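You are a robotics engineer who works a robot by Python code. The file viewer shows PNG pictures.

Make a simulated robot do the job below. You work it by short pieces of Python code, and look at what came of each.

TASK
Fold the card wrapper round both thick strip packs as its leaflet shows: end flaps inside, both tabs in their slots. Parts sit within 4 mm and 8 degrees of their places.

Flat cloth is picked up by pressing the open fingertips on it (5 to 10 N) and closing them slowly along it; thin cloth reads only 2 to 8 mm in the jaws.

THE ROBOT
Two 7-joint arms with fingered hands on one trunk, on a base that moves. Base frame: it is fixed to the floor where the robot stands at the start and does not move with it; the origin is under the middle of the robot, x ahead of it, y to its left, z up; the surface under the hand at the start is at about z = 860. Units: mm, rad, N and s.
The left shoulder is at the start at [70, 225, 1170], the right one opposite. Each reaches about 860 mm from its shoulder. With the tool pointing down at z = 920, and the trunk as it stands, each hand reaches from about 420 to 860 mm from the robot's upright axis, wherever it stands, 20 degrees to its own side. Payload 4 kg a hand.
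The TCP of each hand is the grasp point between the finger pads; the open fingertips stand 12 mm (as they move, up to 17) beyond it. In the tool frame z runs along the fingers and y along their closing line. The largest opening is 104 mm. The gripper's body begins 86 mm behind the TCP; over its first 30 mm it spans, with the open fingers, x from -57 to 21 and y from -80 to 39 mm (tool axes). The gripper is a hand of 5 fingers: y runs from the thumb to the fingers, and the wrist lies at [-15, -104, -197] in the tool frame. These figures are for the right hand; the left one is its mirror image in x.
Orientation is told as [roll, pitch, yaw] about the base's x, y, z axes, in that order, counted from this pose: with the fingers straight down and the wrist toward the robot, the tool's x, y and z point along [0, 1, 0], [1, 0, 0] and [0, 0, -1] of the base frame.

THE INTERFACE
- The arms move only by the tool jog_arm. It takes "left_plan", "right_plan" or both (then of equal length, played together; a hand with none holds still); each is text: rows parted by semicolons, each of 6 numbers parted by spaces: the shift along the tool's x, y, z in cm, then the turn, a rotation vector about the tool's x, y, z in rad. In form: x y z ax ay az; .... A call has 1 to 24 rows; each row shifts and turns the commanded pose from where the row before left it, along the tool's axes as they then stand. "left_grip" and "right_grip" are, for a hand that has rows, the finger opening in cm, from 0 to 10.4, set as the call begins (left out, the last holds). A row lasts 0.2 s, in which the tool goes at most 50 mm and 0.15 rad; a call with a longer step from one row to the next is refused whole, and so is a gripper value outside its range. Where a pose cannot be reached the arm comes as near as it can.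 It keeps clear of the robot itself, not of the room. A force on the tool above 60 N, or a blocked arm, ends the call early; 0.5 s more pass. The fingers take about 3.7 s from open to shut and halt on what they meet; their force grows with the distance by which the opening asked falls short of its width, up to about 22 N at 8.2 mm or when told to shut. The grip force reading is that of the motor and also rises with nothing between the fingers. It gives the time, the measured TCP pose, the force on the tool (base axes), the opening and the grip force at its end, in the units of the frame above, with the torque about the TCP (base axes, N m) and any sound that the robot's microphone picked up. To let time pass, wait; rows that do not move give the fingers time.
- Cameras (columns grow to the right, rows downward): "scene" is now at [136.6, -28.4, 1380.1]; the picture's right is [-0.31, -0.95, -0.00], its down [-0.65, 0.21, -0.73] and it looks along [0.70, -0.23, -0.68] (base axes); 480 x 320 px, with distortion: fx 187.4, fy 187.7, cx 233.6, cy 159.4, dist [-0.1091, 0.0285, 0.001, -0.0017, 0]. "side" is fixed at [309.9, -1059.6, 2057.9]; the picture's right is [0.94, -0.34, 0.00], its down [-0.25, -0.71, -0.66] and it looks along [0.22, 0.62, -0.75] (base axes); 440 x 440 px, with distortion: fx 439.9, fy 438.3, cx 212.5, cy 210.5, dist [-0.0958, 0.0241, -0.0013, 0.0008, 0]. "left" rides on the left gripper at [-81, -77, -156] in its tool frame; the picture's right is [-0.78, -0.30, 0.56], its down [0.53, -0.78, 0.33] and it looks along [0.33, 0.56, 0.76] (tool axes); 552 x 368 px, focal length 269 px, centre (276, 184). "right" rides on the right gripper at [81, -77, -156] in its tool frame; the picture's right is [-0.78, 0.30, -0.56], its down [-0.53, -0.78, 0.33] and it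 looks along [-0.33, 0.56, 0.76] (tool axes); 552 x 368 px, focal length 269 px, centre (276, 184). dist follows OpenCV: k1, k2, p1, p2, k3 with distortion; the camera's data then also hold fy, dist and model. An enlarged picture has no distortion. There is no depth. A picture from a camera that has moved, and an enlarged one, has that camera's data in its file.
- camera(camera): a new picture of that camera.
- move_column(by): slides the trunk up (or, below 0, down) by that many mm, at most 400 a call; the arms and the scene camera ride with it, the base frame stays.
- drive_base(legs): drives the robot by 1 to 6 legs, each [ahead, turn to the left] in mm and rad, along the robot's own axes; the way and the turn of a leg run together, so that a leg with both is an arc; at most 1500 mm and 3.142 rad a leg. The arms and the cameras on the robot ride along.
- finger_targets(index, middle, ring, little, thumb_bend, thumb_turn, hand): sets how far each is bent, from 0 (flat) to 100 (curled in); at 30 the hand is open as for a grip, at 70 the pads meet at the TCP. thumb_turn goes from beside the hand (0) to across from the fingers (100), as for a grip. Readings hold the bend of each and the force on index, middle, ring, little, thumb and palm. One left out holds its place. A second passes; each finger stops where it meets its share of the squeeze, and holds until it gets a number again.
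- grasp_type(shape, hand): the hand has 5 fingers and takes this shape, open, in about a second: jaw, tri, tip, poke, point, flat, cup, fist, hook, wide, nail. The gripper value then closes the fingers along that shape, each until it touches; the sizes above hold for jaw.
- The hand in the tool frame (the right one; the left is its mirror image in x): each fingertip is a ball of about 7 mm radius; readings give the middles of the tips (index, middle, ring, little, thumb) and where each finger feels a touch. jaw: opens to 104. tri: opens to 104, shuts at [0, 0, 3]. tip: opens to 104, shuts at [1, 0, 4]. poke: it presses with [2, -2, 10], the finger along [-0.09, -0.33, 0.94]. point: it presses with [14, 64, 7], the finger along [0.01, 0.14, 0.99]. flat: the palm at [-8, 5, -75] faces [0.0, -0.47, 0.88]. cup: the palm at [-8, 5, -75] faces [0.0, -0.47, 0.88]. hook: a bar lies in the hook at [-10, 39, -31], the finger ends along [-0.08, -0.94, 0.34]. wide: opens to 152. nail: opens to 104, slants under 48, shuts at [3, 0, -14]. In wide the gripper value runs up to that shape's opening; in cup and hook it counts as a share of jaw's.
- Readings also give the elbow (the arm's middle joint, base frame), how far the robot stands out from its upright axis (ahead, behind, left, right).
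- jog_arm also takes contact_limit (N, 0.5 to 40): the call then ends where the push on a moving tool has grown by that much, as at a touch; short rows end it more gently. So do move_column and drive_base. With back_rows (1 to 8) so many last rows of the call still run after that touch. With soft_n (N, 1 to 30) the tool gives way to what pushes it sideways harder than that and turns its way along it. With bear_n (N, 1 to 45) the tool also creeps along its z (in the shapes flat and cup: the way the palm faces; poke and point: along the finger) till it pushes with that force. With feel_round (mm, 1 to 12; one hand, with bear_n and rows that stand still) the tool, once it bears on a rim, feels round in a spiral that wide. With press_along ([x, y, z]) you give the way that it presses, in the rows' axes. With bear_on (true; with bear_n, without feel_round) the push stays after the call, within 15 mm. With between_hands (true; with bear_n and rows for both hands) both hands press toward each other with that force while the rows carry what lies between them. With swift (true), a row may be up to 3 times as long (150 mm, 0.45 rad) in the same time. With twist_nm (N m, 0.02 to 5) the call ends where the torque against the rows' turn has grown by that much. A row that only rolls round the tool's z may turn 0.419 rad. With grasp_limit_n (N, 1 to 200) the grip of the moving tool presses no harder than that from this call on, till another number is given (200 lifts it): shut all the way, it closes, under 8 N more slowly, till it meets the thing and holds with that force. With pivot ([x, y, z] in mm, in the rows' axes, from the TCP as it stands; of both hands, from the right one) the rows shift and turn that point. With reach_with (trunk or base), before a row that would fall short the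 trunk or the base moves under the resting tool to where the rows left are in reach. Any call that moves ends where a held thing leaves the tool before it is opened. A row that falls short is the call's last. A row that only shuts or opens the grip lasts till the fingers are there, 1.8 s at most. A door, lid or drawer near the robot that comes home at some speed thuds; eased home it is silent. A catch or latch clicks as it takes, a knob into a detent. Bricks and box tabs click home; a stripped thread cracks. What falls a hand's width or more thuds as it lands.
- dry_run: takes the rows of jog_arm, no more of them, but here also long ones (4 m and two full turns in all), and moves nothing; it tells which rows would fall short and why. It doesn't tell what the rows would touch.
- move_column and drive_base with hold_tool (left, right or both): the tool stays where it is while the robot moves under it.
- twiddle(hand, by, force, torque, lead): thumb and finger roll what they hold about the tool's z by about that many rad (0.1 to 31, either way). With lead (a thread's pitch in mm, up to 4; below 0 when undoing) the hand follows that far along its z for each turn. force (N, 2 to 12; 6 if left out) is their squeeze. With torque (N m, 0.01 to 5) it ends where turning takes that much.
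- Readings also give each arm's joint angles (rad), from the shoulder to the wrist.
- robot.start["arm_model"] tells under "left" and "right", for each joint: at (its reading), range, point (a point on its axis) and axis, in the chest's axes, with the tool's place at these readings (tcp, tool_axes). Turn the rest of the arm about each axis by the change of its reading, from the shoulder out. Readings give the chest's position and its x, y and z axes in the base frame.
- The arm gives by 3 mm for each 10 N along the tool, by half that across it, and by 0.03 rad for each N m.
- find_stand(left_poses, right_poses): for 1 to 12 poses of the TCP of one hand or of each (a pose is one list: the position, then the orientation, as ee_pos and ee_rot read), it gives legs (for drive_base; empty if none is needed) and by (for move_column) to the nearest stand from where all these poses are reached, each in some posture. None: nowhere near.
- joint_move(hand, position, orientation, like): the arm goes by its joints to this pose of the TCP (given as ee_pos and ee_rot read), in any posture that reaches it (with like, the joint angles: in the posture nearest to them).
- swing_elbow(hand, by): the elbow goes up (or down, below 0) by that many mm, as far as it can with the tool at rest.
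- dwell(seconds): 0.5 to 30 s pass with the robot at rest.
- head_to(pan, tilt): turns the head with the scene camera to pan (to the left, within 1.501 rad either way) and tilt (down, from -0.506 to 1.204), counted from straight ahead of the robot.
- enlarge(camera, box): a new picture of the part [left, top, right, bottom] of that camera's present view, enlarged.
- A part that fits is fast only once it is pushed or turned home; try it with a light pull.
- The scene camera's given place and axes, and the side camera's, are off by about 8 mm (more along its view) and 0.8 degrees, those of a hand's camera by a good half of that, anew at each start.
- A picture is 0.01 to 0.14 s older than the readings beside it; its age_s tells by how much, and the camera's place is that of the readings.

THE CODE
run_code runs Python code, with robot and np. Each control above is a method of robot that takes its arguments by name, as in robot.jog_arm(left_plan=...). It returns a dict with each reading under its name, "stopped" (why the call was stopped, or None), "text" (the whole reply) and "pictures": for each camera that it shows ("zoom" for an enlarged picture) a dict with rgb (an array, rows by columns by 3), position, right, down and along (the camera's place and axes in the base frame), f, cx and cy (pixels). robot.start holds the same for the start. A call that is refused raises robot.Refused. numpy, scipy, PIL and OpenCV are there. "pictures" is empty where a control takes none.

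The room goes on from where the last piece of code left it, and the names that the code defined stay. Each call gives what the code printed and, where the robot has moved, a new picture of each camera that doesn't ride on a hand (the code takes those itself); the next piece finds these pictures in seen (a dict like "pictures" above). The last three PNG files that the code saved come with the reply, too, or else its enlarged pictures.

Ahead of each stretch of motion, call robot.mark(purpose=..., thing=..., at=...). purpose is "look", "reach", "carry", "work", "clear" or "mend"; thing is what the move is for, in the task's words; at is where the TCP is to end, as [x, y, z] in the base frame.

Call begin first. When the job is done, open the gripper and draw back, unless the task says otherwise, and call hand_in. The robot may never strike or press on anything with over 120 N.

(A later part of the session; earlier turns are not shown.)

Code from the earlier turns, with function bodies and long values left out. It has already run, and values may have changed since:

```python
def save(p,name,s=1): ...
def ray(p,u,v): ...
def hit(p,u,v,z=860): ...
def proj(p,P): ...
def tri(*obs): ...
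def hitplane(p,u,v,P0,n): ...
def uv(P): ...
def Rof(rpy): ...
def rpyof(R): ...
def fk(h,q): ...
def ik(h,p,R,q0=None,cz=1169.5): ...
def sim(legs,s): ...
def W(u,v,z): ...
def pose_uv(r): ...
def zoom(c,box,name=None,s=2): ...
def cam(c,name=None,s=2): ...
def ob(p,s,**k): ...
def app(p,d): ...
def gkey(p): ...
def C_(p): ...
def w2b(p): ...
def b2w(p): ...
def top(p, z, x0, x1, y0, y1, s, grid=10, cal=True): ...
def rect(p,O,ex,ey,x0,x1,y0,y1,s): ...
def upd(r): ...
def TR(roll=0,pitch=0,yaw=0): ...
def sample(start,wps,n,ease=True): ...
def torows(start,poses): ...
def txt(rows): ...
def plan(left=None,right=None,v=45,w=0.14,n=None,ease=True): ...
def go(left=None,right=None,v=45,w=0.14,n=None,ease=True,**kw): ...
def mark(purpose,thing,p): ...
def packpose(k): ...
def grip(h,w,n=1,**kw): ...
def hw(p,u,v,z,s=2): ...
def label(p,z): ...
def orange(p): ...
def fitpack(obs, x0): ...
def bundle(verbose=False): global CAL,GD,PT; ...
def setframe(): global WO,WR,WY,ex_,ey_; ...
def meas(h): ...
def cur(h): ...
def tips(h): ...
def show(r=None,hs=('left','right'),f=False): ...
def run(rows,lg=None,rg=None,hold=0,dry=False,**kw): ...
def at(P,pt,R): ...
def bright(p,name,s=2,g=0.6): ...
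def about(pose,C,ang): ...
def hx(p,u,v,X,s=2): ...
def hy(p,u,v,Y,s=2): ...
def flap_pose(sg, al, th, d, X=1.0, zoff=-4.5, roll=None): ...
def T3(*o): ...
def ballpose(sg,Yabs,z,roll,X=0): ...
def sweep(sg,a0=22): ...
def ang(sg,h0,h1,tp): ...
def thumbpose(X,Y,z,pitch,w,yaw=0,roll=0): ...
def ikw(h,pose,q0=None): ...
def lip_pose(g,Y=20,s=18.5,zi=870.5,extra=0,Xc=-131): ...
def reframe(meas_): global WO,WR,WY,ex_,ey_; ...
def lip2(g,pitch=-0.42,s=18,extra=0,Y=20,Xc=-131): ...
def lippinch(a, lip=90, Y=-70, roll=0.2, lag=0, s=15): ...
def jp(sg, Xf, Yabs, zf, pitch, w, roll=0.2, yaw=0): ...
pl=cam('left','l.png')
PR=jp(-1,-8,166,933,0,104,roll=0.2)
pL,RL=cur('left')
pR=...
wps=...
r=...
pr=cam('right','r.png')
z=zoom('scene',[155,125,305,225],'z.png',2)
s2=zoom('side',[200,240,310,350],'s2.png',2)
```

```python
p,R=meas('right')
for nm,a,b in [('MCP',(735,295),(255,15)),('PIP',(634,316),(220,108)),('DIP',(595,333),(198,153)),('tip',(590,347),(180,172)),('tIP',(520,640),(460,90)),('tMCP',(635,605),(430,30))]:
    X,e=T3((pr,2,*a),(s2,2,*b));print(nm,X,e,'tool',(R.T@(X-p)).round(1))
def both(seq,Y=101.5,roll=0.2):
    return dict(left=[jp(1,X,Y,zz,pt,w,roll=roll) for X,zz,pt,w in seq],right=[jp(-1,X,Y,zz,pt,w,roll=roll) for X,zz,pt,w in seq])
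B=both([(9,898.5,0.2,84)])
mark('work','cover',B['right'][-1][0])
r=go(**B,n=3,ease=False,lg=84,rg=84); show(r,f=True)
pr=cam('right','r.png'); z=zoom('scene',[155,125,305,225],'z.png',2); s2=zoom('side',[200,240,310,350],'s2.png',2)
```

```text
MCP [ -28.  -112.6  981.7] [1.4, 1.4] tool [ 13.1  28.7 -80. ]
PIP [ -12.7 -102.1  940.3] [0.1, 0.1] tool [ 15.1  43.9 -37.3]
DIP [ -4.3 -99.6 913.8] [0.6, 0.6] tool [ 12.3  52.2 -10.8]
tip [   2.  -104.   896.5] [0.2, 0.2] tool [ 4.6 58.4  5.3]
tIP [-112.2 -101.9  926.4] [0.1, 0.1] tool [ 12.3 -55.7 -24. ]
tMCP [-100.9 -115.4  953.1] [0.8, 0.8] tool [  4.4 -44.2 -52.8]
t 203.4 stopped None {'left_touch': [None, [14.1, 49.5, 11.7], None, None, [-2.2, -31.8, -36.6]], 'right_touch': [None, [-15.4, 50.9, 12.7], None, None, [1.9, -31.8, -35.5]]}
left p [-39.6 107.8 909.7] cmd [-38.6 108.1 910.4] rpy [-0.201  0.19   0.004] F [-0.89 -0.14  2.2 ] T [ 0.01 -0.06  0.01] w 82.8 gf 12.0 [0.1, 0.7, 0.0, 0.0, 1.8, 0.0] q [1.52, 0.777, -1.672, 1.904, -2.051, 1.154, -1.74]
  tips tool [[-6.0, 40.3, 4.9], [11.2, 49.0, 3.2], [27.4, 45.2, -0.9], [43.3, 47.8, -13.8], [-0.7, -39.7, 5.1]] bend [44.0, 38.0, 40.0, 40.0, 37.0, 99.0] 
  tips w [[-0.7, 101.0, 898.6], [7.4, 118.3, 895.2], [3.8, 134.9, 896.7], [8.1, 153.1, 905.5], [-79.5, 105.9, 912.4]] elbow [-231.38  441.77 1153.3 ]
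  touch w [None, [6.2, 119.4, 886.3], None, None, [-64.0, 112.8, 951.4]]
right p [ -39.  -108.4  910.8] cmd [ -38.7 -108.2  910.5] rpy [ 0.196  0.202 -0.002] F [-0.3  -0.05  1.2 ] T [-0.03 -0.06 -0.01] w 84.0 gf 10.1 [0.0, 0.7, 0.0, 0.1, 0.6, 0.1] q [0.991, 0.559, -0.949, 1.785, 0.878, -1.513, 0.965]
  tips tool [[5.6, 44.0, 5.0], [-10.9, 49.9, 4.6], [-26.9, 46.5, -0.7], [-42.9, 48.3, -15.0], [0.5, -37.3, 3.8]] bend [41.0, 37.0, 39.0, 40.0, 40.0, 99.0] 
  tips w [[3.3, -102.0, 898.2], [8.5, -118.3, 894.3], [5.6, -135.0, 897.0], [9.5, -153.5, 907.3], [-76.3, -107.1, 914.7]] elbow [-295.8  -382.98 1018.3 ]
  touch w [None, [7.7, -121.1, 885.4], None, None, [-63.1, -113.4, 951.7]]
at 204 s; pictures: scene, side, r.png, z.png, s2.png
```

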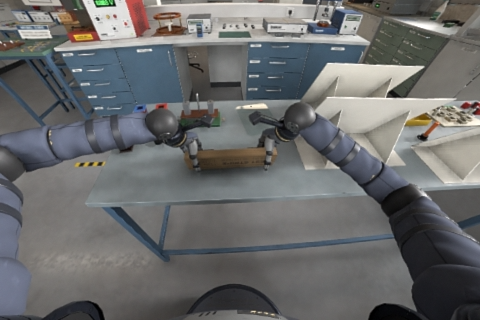

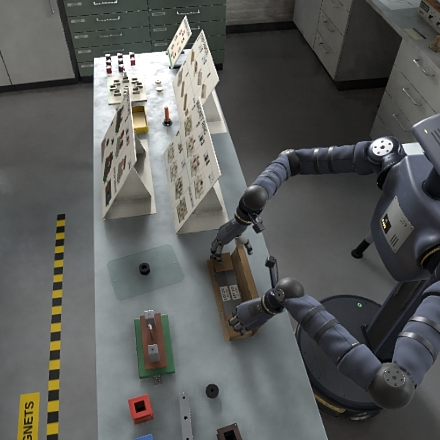

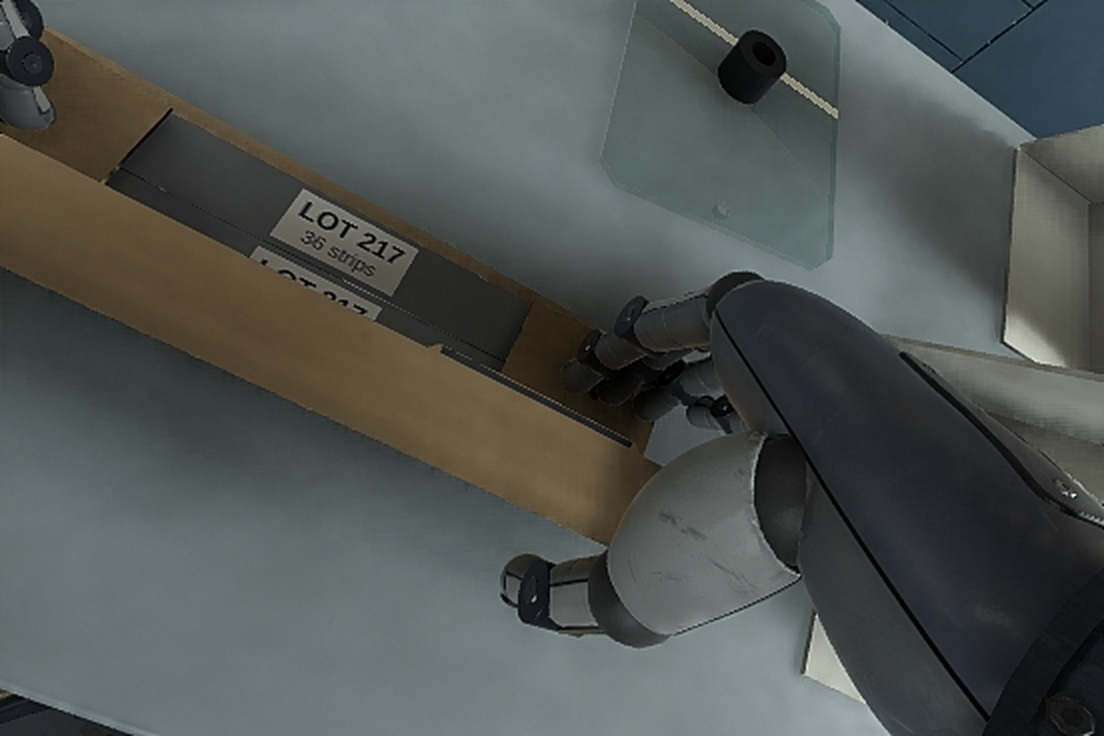

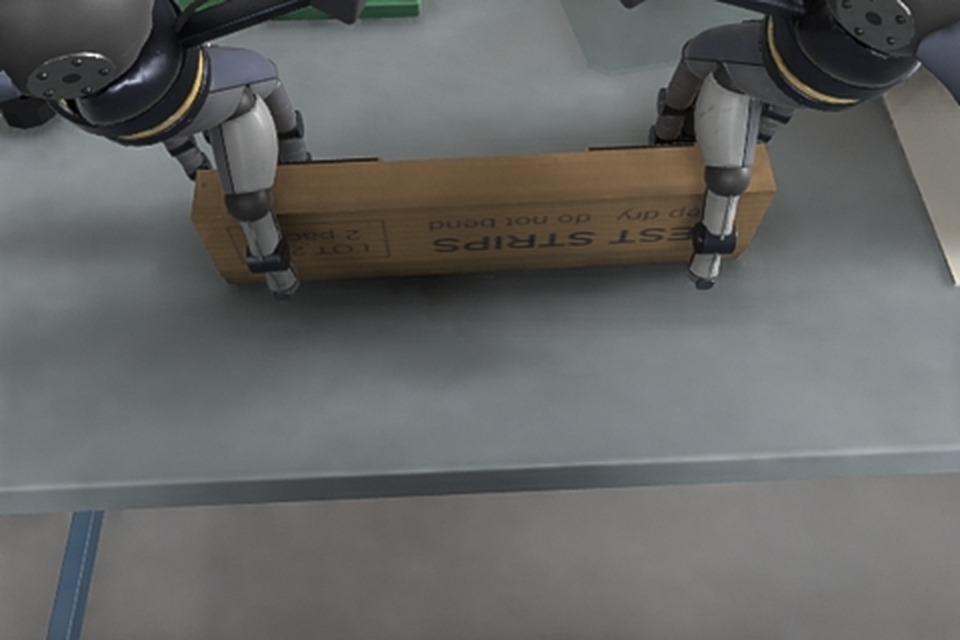

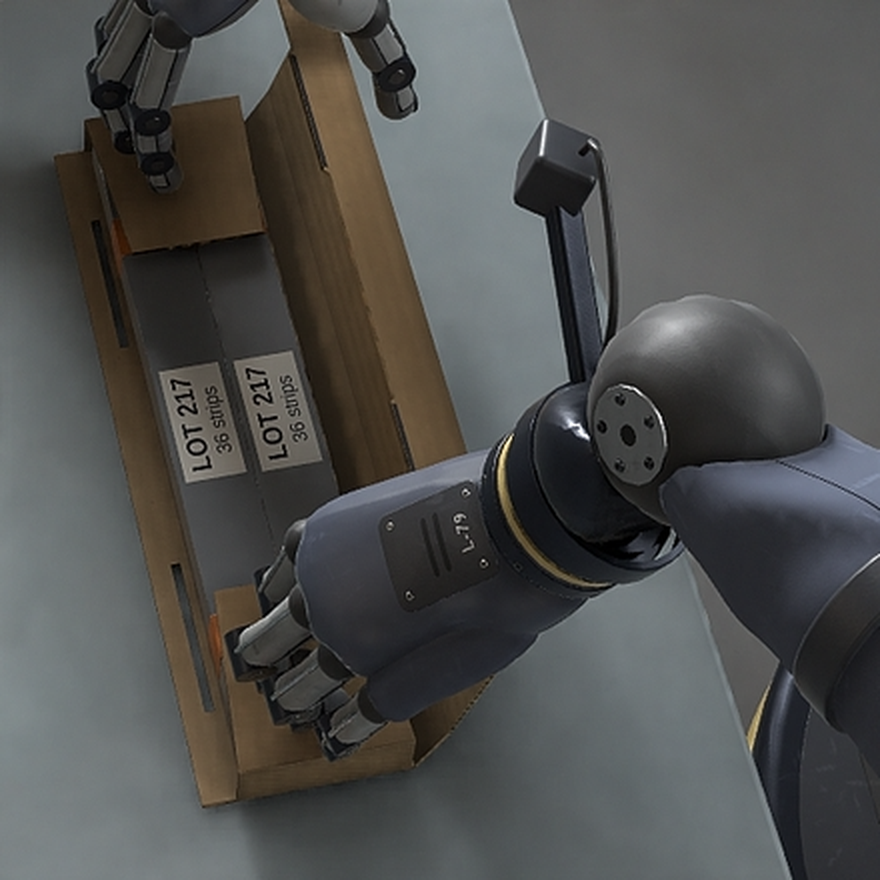

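```python
B=both([(14,898,0.34,64),(19,897.5,0.45,44)])
mark('work','cover',B['right'][-1][0])
r=go(**B,n=7,ease=False,lg=44,rg=44); show(r,f=True)
pr=cam('right','r.png'); z=zoom('scene',[155,125,305,225],'z.png',2); s2=zoom('side',[185,240,295,350],'s2.png',2)
```

```text
t 206.0 stopped None {'left_touch': [None, [10.6, 23.7, 10.0], None, None, [0.6, -19.8, 2.1]], 'right_touch': [None, [-13.8, 30.4, 9.6], None, None, None]}
left p [ -7.8 108.5 912.1] cmd [ -6.1 108.1 912.1] rpy [-0.196  0.443  0.001] F [-3.23 -0.71 -0.8 ] T [ 0.03 -0.06  0.01] w 24.7 gf 0.5 [0.2, 0.3, 0.0, 0.0, 2.8, 0.1] q [1.525, 0.644, -1.625, 1.543, -1.695, 1.243, -2.046]
  tips tool [[-6.9, 15.9, 4.2], [11.0, 20.9, 2.7], [27.2, 14.2, -0.9], [42.7, 15.7, -12.4], [-0.4, -26.3, 4.1]] bend [63.0, 60.0, 65.0, 65.0, 59.0, 100.0] 
  tips w [[5.4, 100.9, 902.8], [9.1, 118.7, 898.8], [3.2, 135.3, 902.0], [8.0, 152.8, 908.8], [-33.2, 107.3, 919.8]] elbow [-208.52  406.11 1152.7 ]
  touch w [None, [8.6, 116.9, 891.2], None, None, [-26.6, 108.6, 918.6]]
right p [  -7.8 -108.4  911.6] cmd [  -6.6 -108.2  912. ] rpy [ 0.199  0.448 -0.   ] F [1.1  0.07 0.7 ] T [0.01 0.01 0.01] w 44.5 gf 0.0 [0.0, 1.0, 0.0, 0.1, 0.0, 0.0] q [1.112, 0.405, -0.946, 1.401, 1.047, -1.623, 0.808]
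  tips tool [[5.6, 29.3, 4.1], [-11.0, 29.3, 4.2], [-26.9, 29.9, -0.3], [-42.2, 30.7, -11.9], [-0.1, -30.9, 3.0]] bend [53.0, 54.0, 53.0, 53.0, 51.0, 100.0] 
  tips w [[17.3, -102.1, 896.3], [15.9, -118.4, 893.2], [16.9, -134.9, 894.1], [21.3, -152.2, 901.3], [-37.0, -107.9, 922.3]] elbow [-256.79 -339.74 1040.6 ]
  touch w [None, [14.3, -120.1, 887.5], None, None, None]
at 206 s; pictures: scene, side, r.png, z.png, s2.png
```

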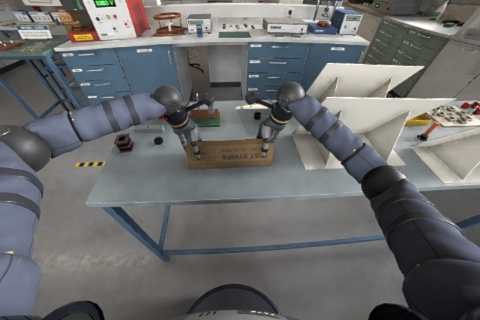

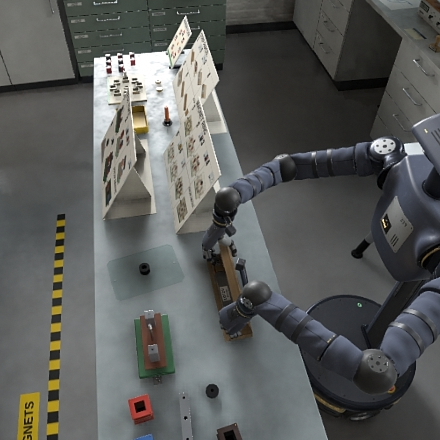

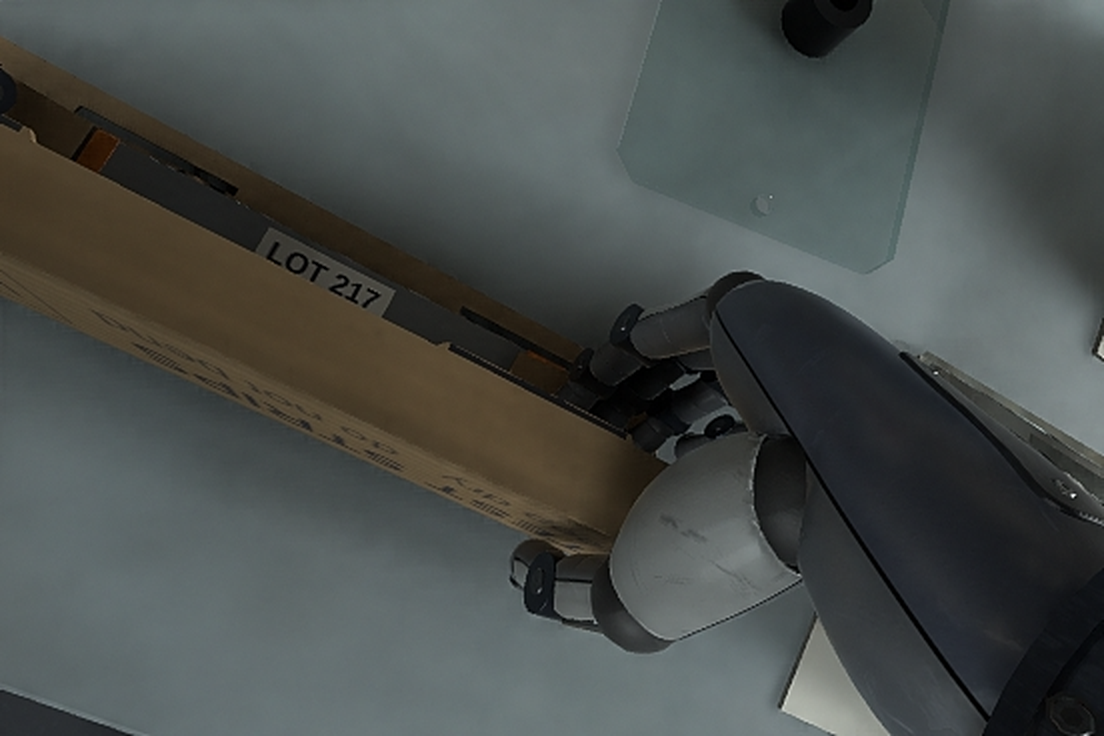

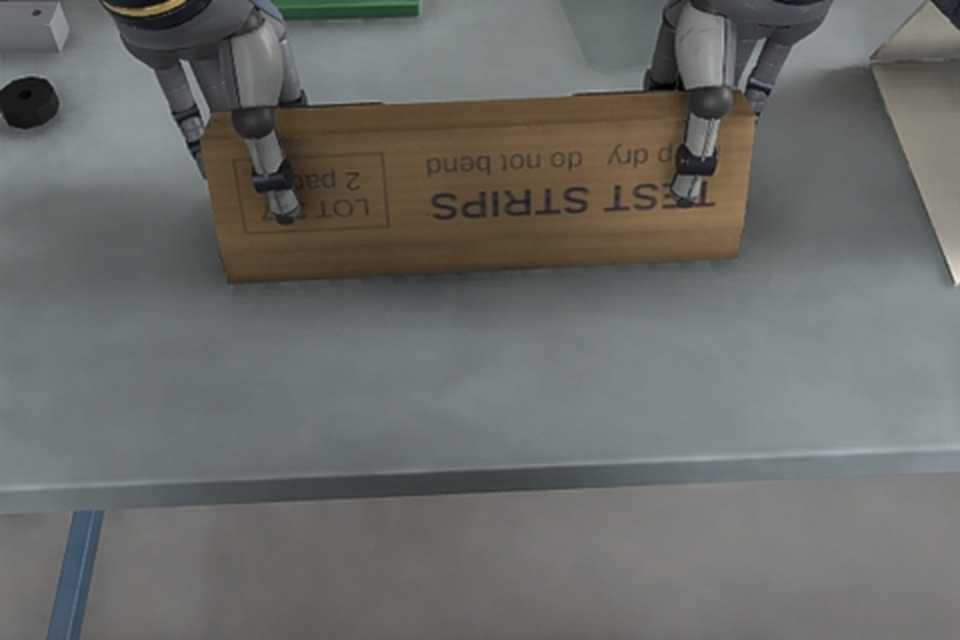

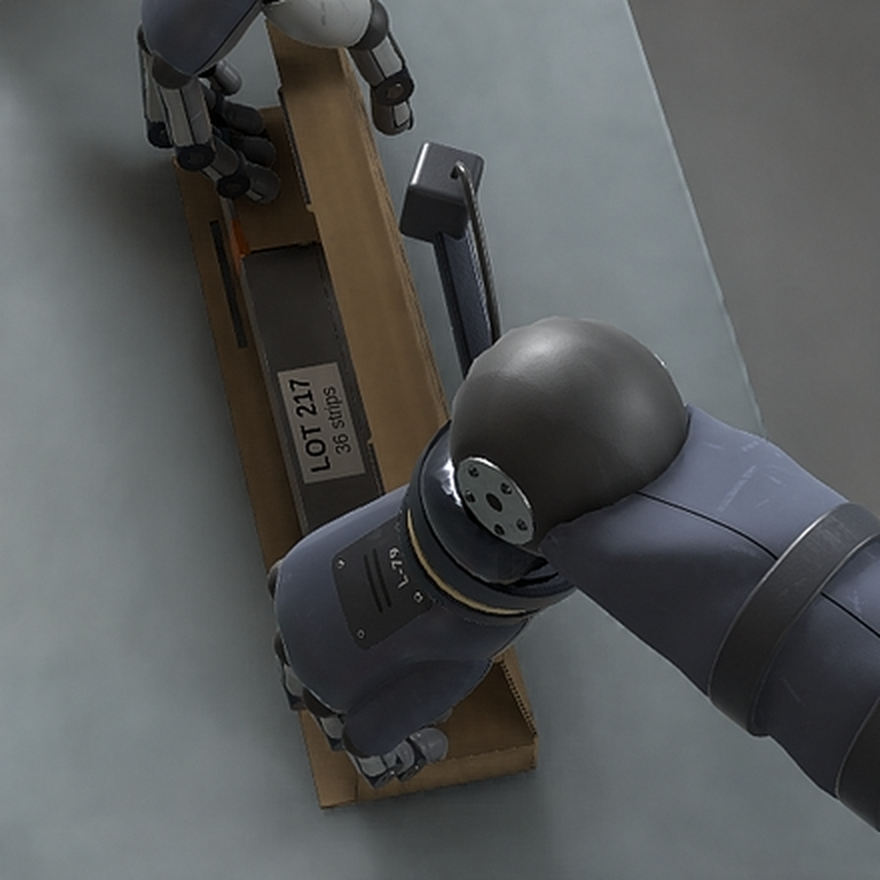

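```python
B=both([(31,897,0.47,44),(47,895.5,0.47,44)])
mark('work','cover',B['right'][-1][0])
r=go(**B,n=5,lg=44); show(r,f=True)
pr=cam('right','r.png'); pl=cam('left','l.png'); s2=zoom('side',[185,240,295,350],'s2.png',2)
```

```text
t 207.5 stopped stopped in row 5 (left hand): the held thing left the tool; the commanded pose is now the measured one {'left_touch': [None, None, None, None, [0.0, -25.2, 4.9]], 'right_touch': [None, None, None, None, [-2.3, -27.0, 5.1]], 'stopped in row 5 (left hand)': 'the held thing left the tool; the commanded pose is now the measured one'}
left p [ 23.1 107.  911.4] cmd [ 23.1 107.  911.4] rpy [-0.201  0.467 -0.004] F [-0.72  0.09  0.2 ] T [ 0.01 -0.01  0.05] w 42.1 gf 0.1 [0.0, 0.0, 0.0, 0.0, 1.1, 0.1] q [1.515, 0.578, -1.606, 1.372, -1.642, 1.251, -2.159]
  tips tool [[-5.8, 27.8, 4.3], [10.5, 28.4, 3.2], [27.3, 28.6, -0.1], [42.3, 31.1, -11.3], [-0.8, -31.7, 2.9]] bend [54.0, 54.0, 53.0, 53.0, 55.0, 100.0] 
  tips w [[46.5, 100.3, 896.2], [46.1, 116.5, 893.9], [46.3, 133.6, 893.7], [52.2, 150.5, 899.7], [-6.5, 105.7, 923.3]] elbow [-200.97  384.02 1152.1 ]
  touch w [None, None, None, None, [-1.6, 106.1, 918.5]]
right p [  21.9 -109.3  909.2] cmd [  21.9 -109.3  909.2] rpy [0.202 0.471 0.002] F [-2.4  -0.18  0.9 ] T [0.03 0.01 0.03] w 46.0 gf 0.0 [0.0, 0.0, 0.0, 0.0, 2.0, 0.1] q [1.164, 0.332, -0.949, 1.206, 1.051, -1.599, 0.71]
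  tips tool [[5.6, 29.3, 4.1], [-10.8, 30.2, 3.9], [-26.9, 29.9, -0.3], [-42.2, 30.7, -11.9], [-0.8, -32.4, 2.6]] bend [53.0, 52.0, 53.0, 53.0, 52.0, 100.0] 
  tips w [[46.7, -102.9, 893.3], [46.1, -119.0, 890.2], [46.3, -135.7, 891.1], [50.8, -153.0, 898.1], [-8.2, -109.6, 921.5]] elbow [-240.51 -319.74 1052.3 ]
  touch w [None, None, None, None, [-4.7, -110.6, 916.6]]
at 207 s; pictures: scene, side, r.png, l.png, s2.png
```

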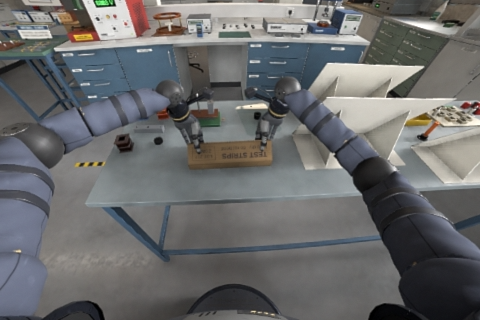

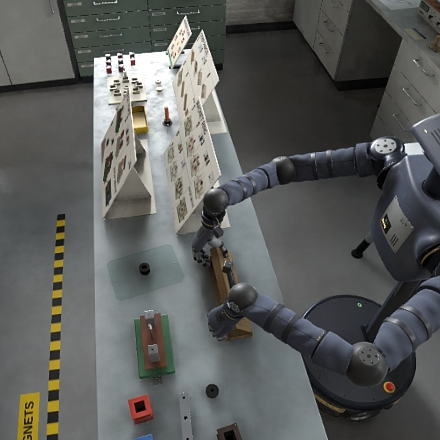

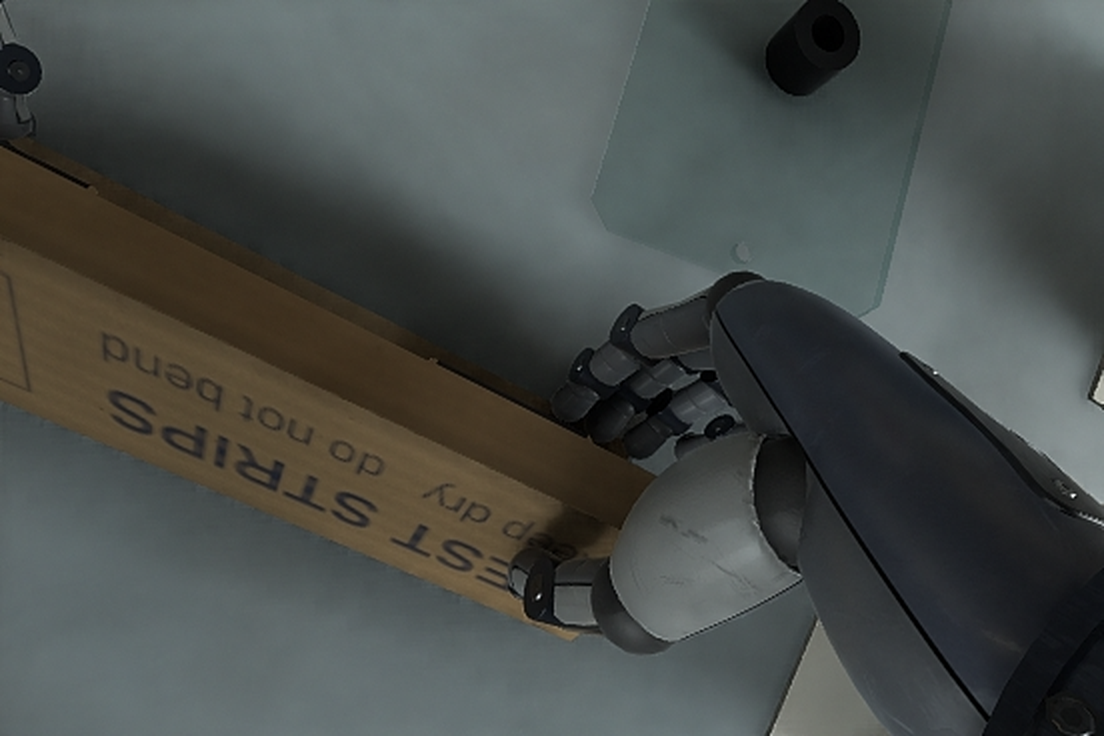

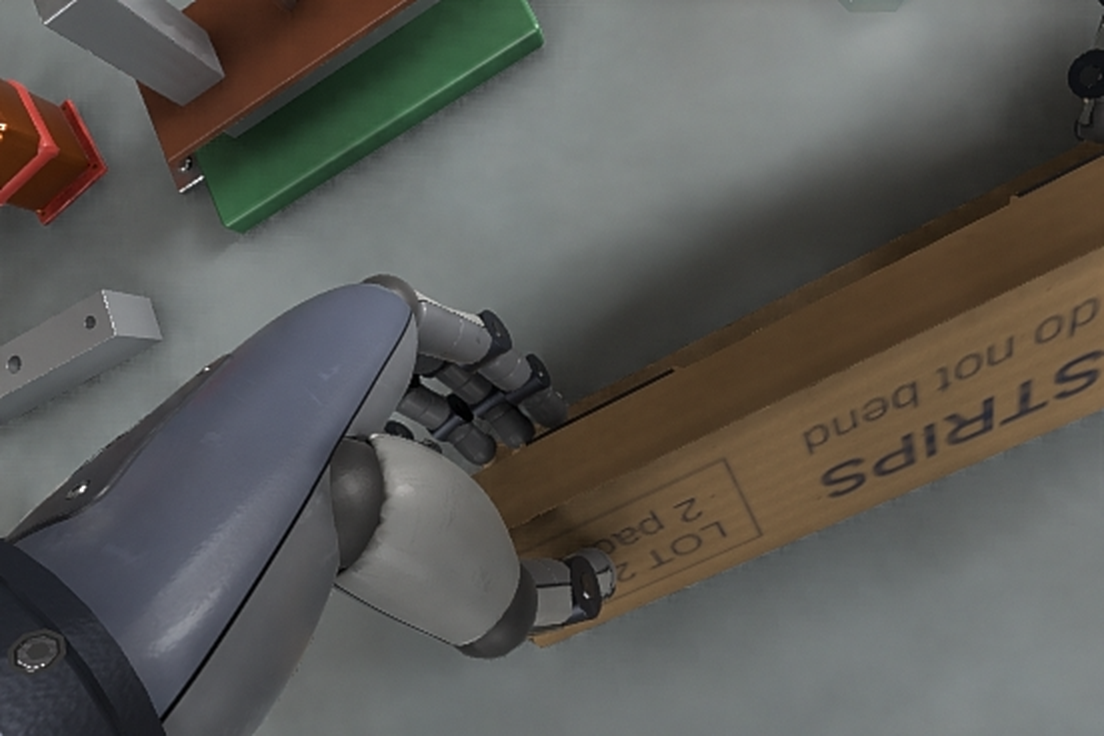

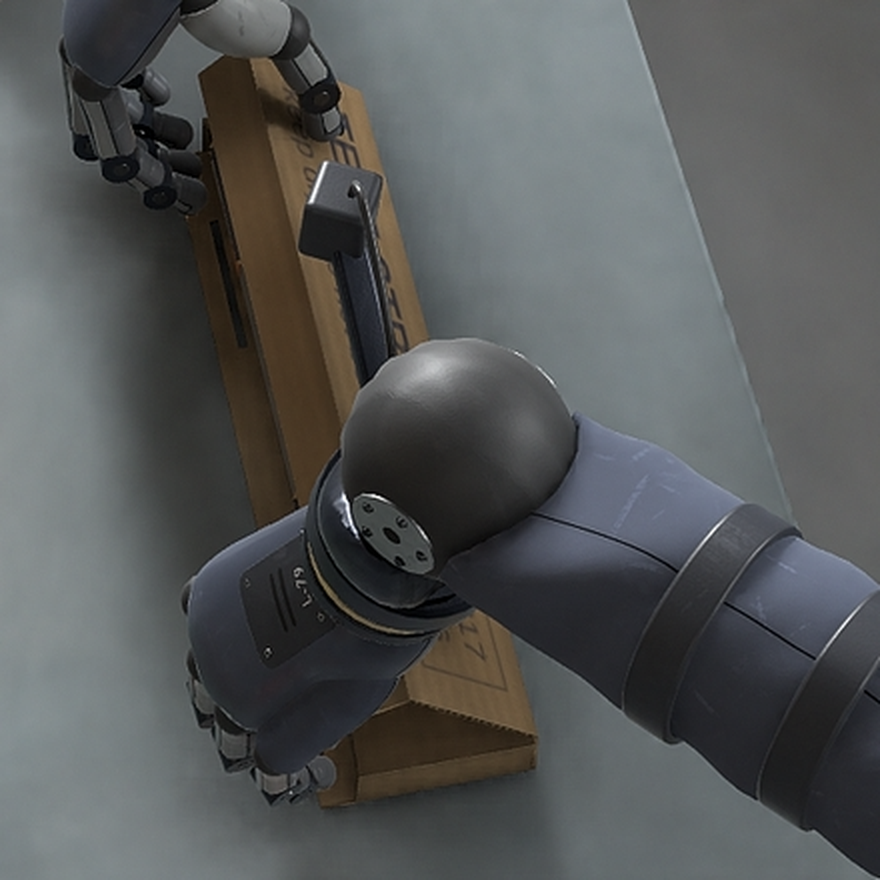

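```python
def tp(sg,X,zz,pitch,w,Yabs=107,roll=0.2):
    return at([X,sg*Yabs,zz],[0,-(w/2+9),3.0],TR(-sg*roll,pitch,0))
def Te(e,s,h=7.6):
    e=np.radians(e);return (-35+s*np.cos(e)-h*np.sin(e),886.75+s*np.sin(e)+h*np.cos(e))
def botht(seq,**k): return dict(left=[tp(1,*a,**k) for a in seq],right=[tp(-1,*a,**k) for a in seq])
B=botht([(*Te(e,s),pt,44) for e,s,pt in [(30,44,0.46),(19,43,0.44),(8,42,0.42)]])
mark('work','cover',B['right'][-1][0])
r=go(**B,n=6,contact_limit=8); show(r,f=True)
pr=cam('right','r.png'); s1=zoom('side',[200,245,260,305],'s1.png',2); s2=zoom('side',[215,300,265,350],'s2.png',2)
```

```text
t 209.7 stopped None {'left_touch': [None, None, None, None, [2.6, -28.8, 9.8]]}
left p [ 33.7 108.1 889.4] cmd [ 35.  107.6 890.2] rpy [-0.205  0.424 -0.001] F [-1.16 -0.99  1.3 ] T [0.01 0.08 0.04] w 43.6 gf 0.0 [0.0, 0.0, 0.1, 0.1, 2.2, 0.0] q [1.48, 0.569, -1.618, 1.347, -1.693, 1.187, -2.164]
  tips tool [[-5.6, 28.7, 4.4], [11.3, 29.3, 3.5], [27.4, 29.8, -0.7], [42.7, 32.2, -12.0], [0.2, -29.1, 3.0]] bend [53.0, 54.0, 53.0, 53.0, 53.0, 100.0] 
  tips w [[58.5, 101.7, 874.7], [58.1, 118.5, 872.1], [58.9, 135.1, 872.7], [64.4, 152.3, 878.9], [5.9, 107.8, 898.7]] elbow [-199.33  381.34 1141.1 ]
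  touch w [None, None, None, None, [3.3, 108.7, 892.0]]
right p [  35.2 -106.8  891.7] cmd [  35.1 -107.4  890.6] rpy [0.2   0.423 0.001] F [-0.21  0.07  1.3 ] T [ 0.   -0.02  0.01] w 44.0 gf 0.0 [0.0, 0.0, 0.0, 0.1, 0.1, 0.0] q [1.141, 0.325, -0.96, 1.183, 1.007, -1.525, 0.693]
  tips tool [[5.6, 29.3, 4.1], [-11.0, 29.1, 4.5], [-26.9, 29.9, -0.3], [-42.2, 30.7, -11.9], [-0.1, -29.2, 3.6]] bend [53.0, 53.0, 53.0, 53.0, 53.0, 100.0] 
  tips w [[60.7, -100.5, 877.0], [59.0, -116.6, 873.7], [60.4, -133.2, 874.8], [64.5, -150.5, 882.1], [7.1, -106.2, 900.5]] elbow [-245.62 -314.38 1045.3 ]
at 210 s; pictures: scene, side, r.png, s1.png, s2.png
```

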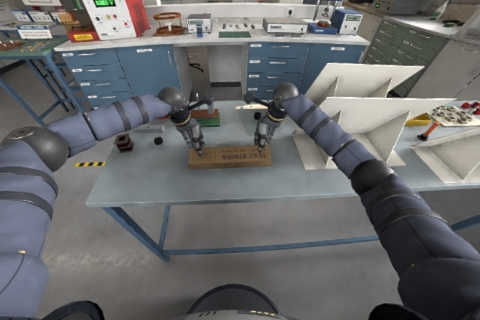

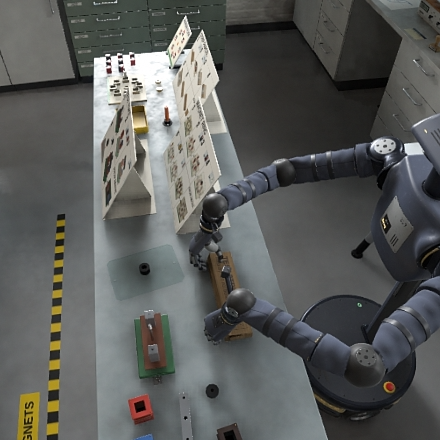

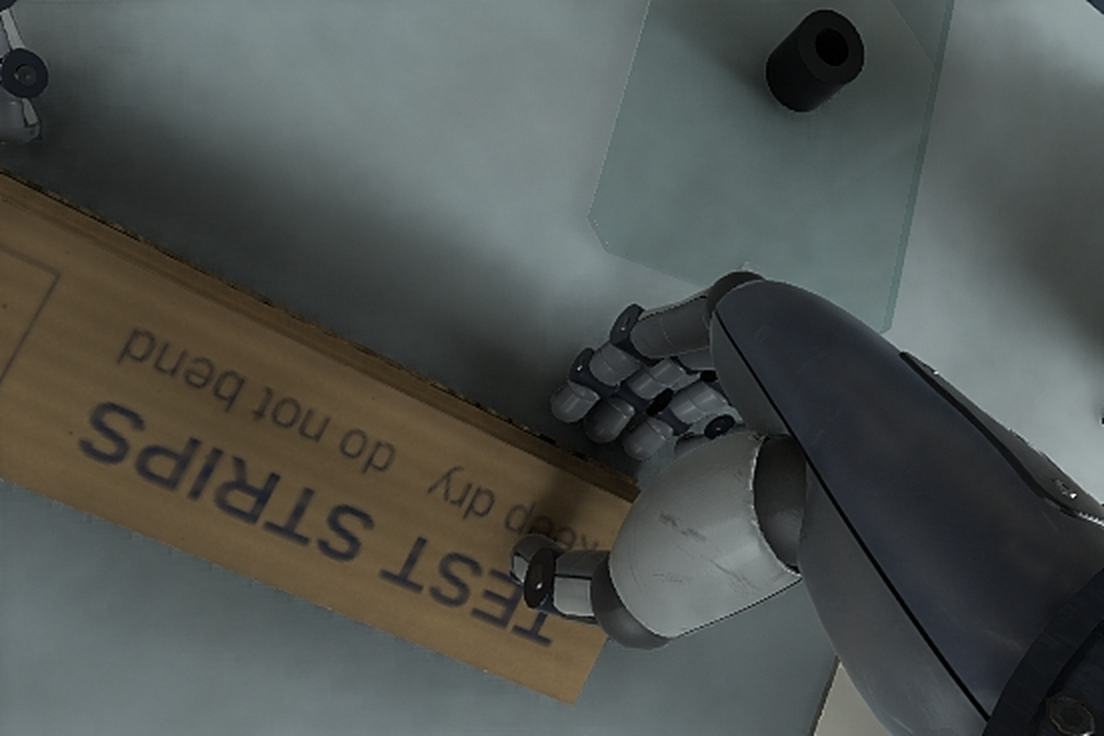

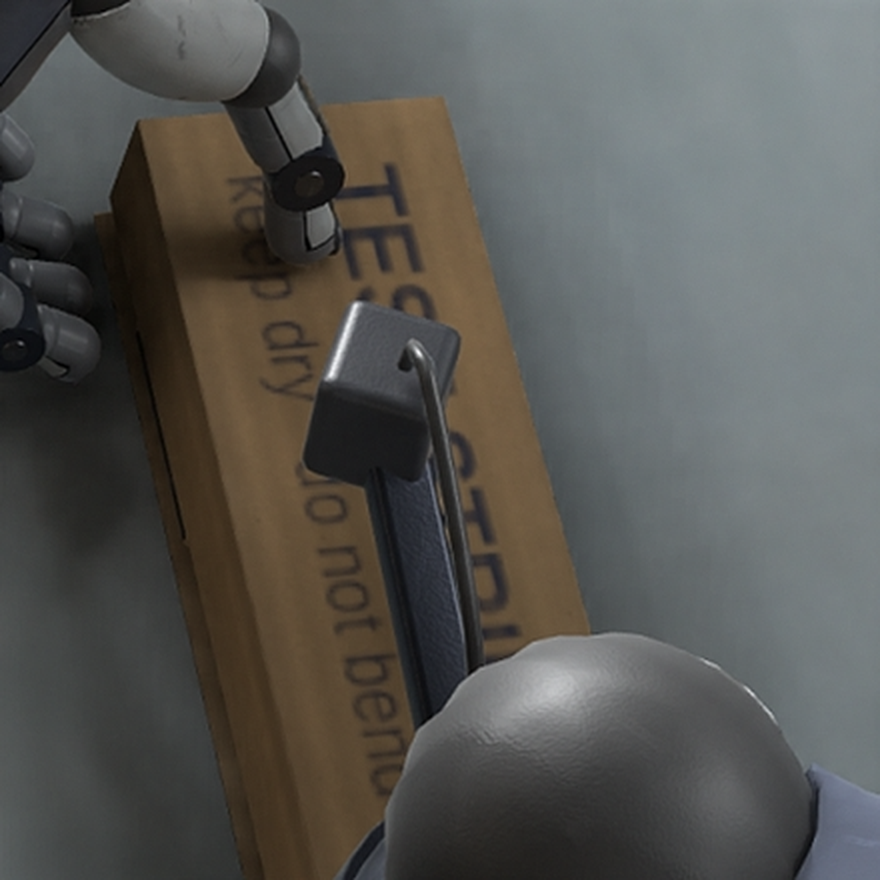

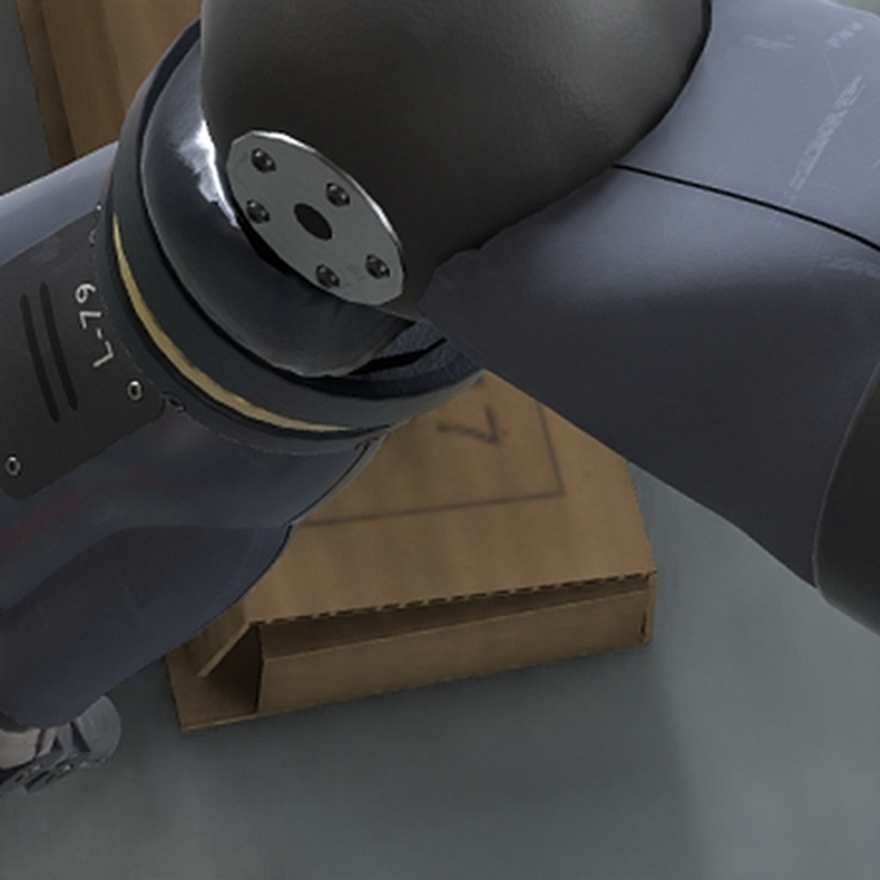

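```python
for nm,u,v in [('base front',183,728),('base back',651,641),('hinge2',654,574),('crease',250,625),('lip end',203,675),('wall front bottom',256,715),('wall front top',263,659),('wall back top',647,590)]:
    print(nm,hy(s2,u,v,146).round(1))
for nm,u,v in [('base front',94,215),('hinge2',443,98),('crease',139,121),('lip end',109,197)]:
    print(nm,hy(s1,u,v,-146).round(1))
print(hw(s2,183,727,861.5),hw(s1,94,215,861.5))
zr=zoom('right',[130,120,330,260]); bright(zr,'zr.png'); print(b2w(C_(zr)['position']))
```

```text
base front [ 45.9 146.  860.1]
base back [-35. 146. 860.]
hinge2 [-33.5 146.  886.2]
crease [ 35.6 146.  895.3]
lip end [ 43.  146.  879.4]
wall front bottom [ 33.4 146.  859.8]
wall front top [ 32.9 146.  881.3]
wall back top [-32.7 146.  880.5]
base front [  46.6 -146.   861.1]
hinge2 [ -33.6 -146.   885.3]
crease [  36.2 -146.   895. ]
lip end [  43.2 -146.   867.3]
[ 46.02 146.44 861.5 ] [  46.69 -145.74  861.5 ]
[  35.66  -54.72 1071.84]
at 210 s; pictures: zr.png
```

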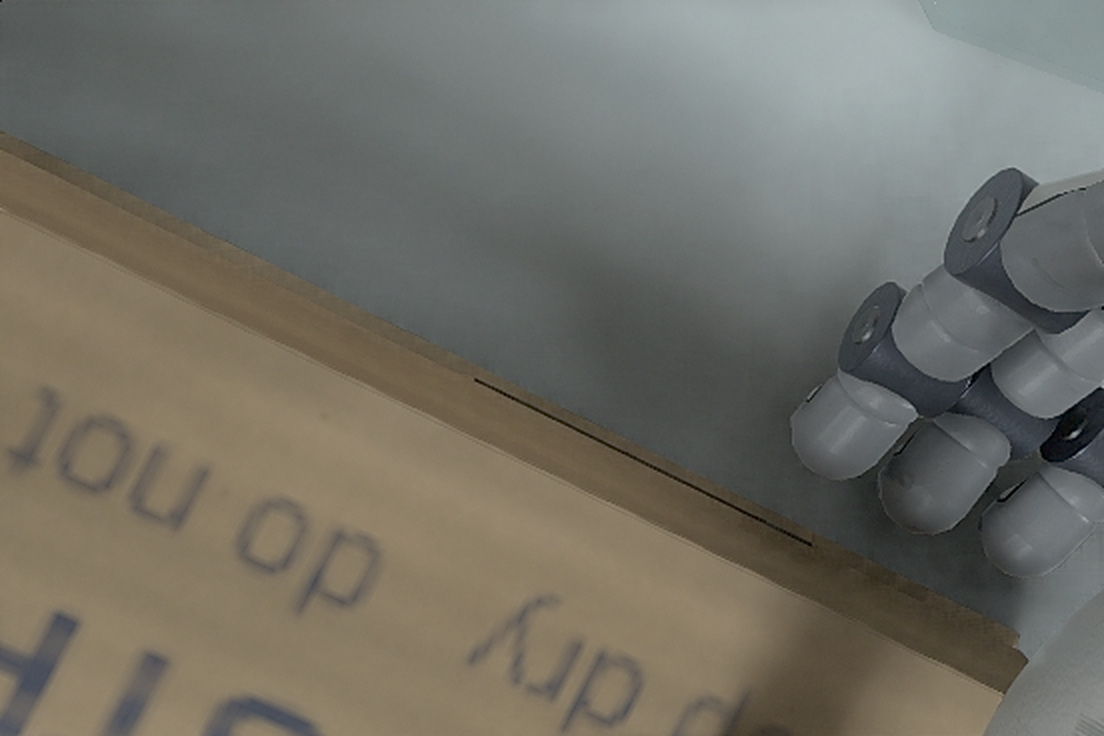

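```python
pR,RR=cur('right')
L1=tp(1,10,895.2,0.29,44)
mark('work','cover tabs',pR+[-16,0,-2])
r=go(left=[L1],right=[(pR+[-16,0,-2],RR)],n=5,hold=2,contact_limit=8); show(r,f=True)
s1=zoom('side',[200,245,260,305]); bright(s1,'s1.png'); s2=zoom('side',[215,300,265,350]); bright(s2,'s2.png'); zr=zoom('right',[130,120,330,260]); bright(zr,'zr.png')
```

```text
t 211.6 stopped None {'left_mean force': [1.64, -0.69, 3.83], 'left_touch': [None, None, None, None, [6.9, -33.3, 10.7]], 'right_mean force': [-1.59, 0.05, -0.79], 'right_touch': [None, [-12.0, 24.2, 5.4], [-28.1, 24.7, 3.2], None, None]}
left p [ 41.4 107.1 891.6] cmd [ 40.5 107.6 889.2] rpy [-0.202  0.293 -0.001] F [-1.51  0.57  3.1 ] T [ 0.01  0.12 -0.04] w 44.0 gf 0.1 [0.0, 0.0, 0.0, 0.0, 3.6, 0.1] q [1.485, 0.609, -1.639, 1.454, -1.833, 1.103, -2.066]
  tips tool [[-5.6, 28.7, 4.4], [11.3, 29.3, 3.5], [27.4, 29.8, -0.7], [42.7, 32.2, -12.0], [0.2, -29.1, 3.0]] bend [53.0, 54.0, 53.0, 53.0, 53.0, 100.0] 
  tips w [[67.9, 100.7, 880.3], [67.8, 117.5, 877.7], [68.5, 134.1, 878.4], [73.2, 151.3, 885.4], [12.6, 106.8, 897.2]] elbow [-204.92  396.15 1143.6 ]
  touch w [None, None, None, None, [6.1, 111.8, 889.9]]
right p [  18.7 -107.   888.1] cmd [  19.1 -107.4  888.6] rpy [0.2   0.421 0.001] F [ 2.68 -0.28 -0.4 ] T [0.01 0.02 0.01] w 44.5 gf 0.1 [0.0, 1.4, 0.3, 0.0, 0.1, 0.1] q [1.108, 0.36, -0.956, 1.276, 1.005, -1.541, 0.735]
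  tips tool [[5.6, 29.3, 4.1], [-10.7, 30.0, 4.2], [-26.9, 29.9, -0.3], [-42.2, 30.7, -11.9], [-0.1, -30.0, 2.4]] bend [53.0, 53.0, 53.0, 53.0, 52.0, 100.0] 
  tips w [[44.2, -100.6, 873.5], [43.5, -116.6, 870.1], [43.9, -133.4, 871.3], [48.1, -150.7, 878.5], [-9.7, -106.6, 898.2]] elbow [-250.6  -325.09 1038.5 ]
  touch w [None, [37.6, -117.6, 871.2], [37.7, -133.9, 870.0], None, None]
at 212 s; pictures: scene, side, s1.png, s2.png, zr.png
```

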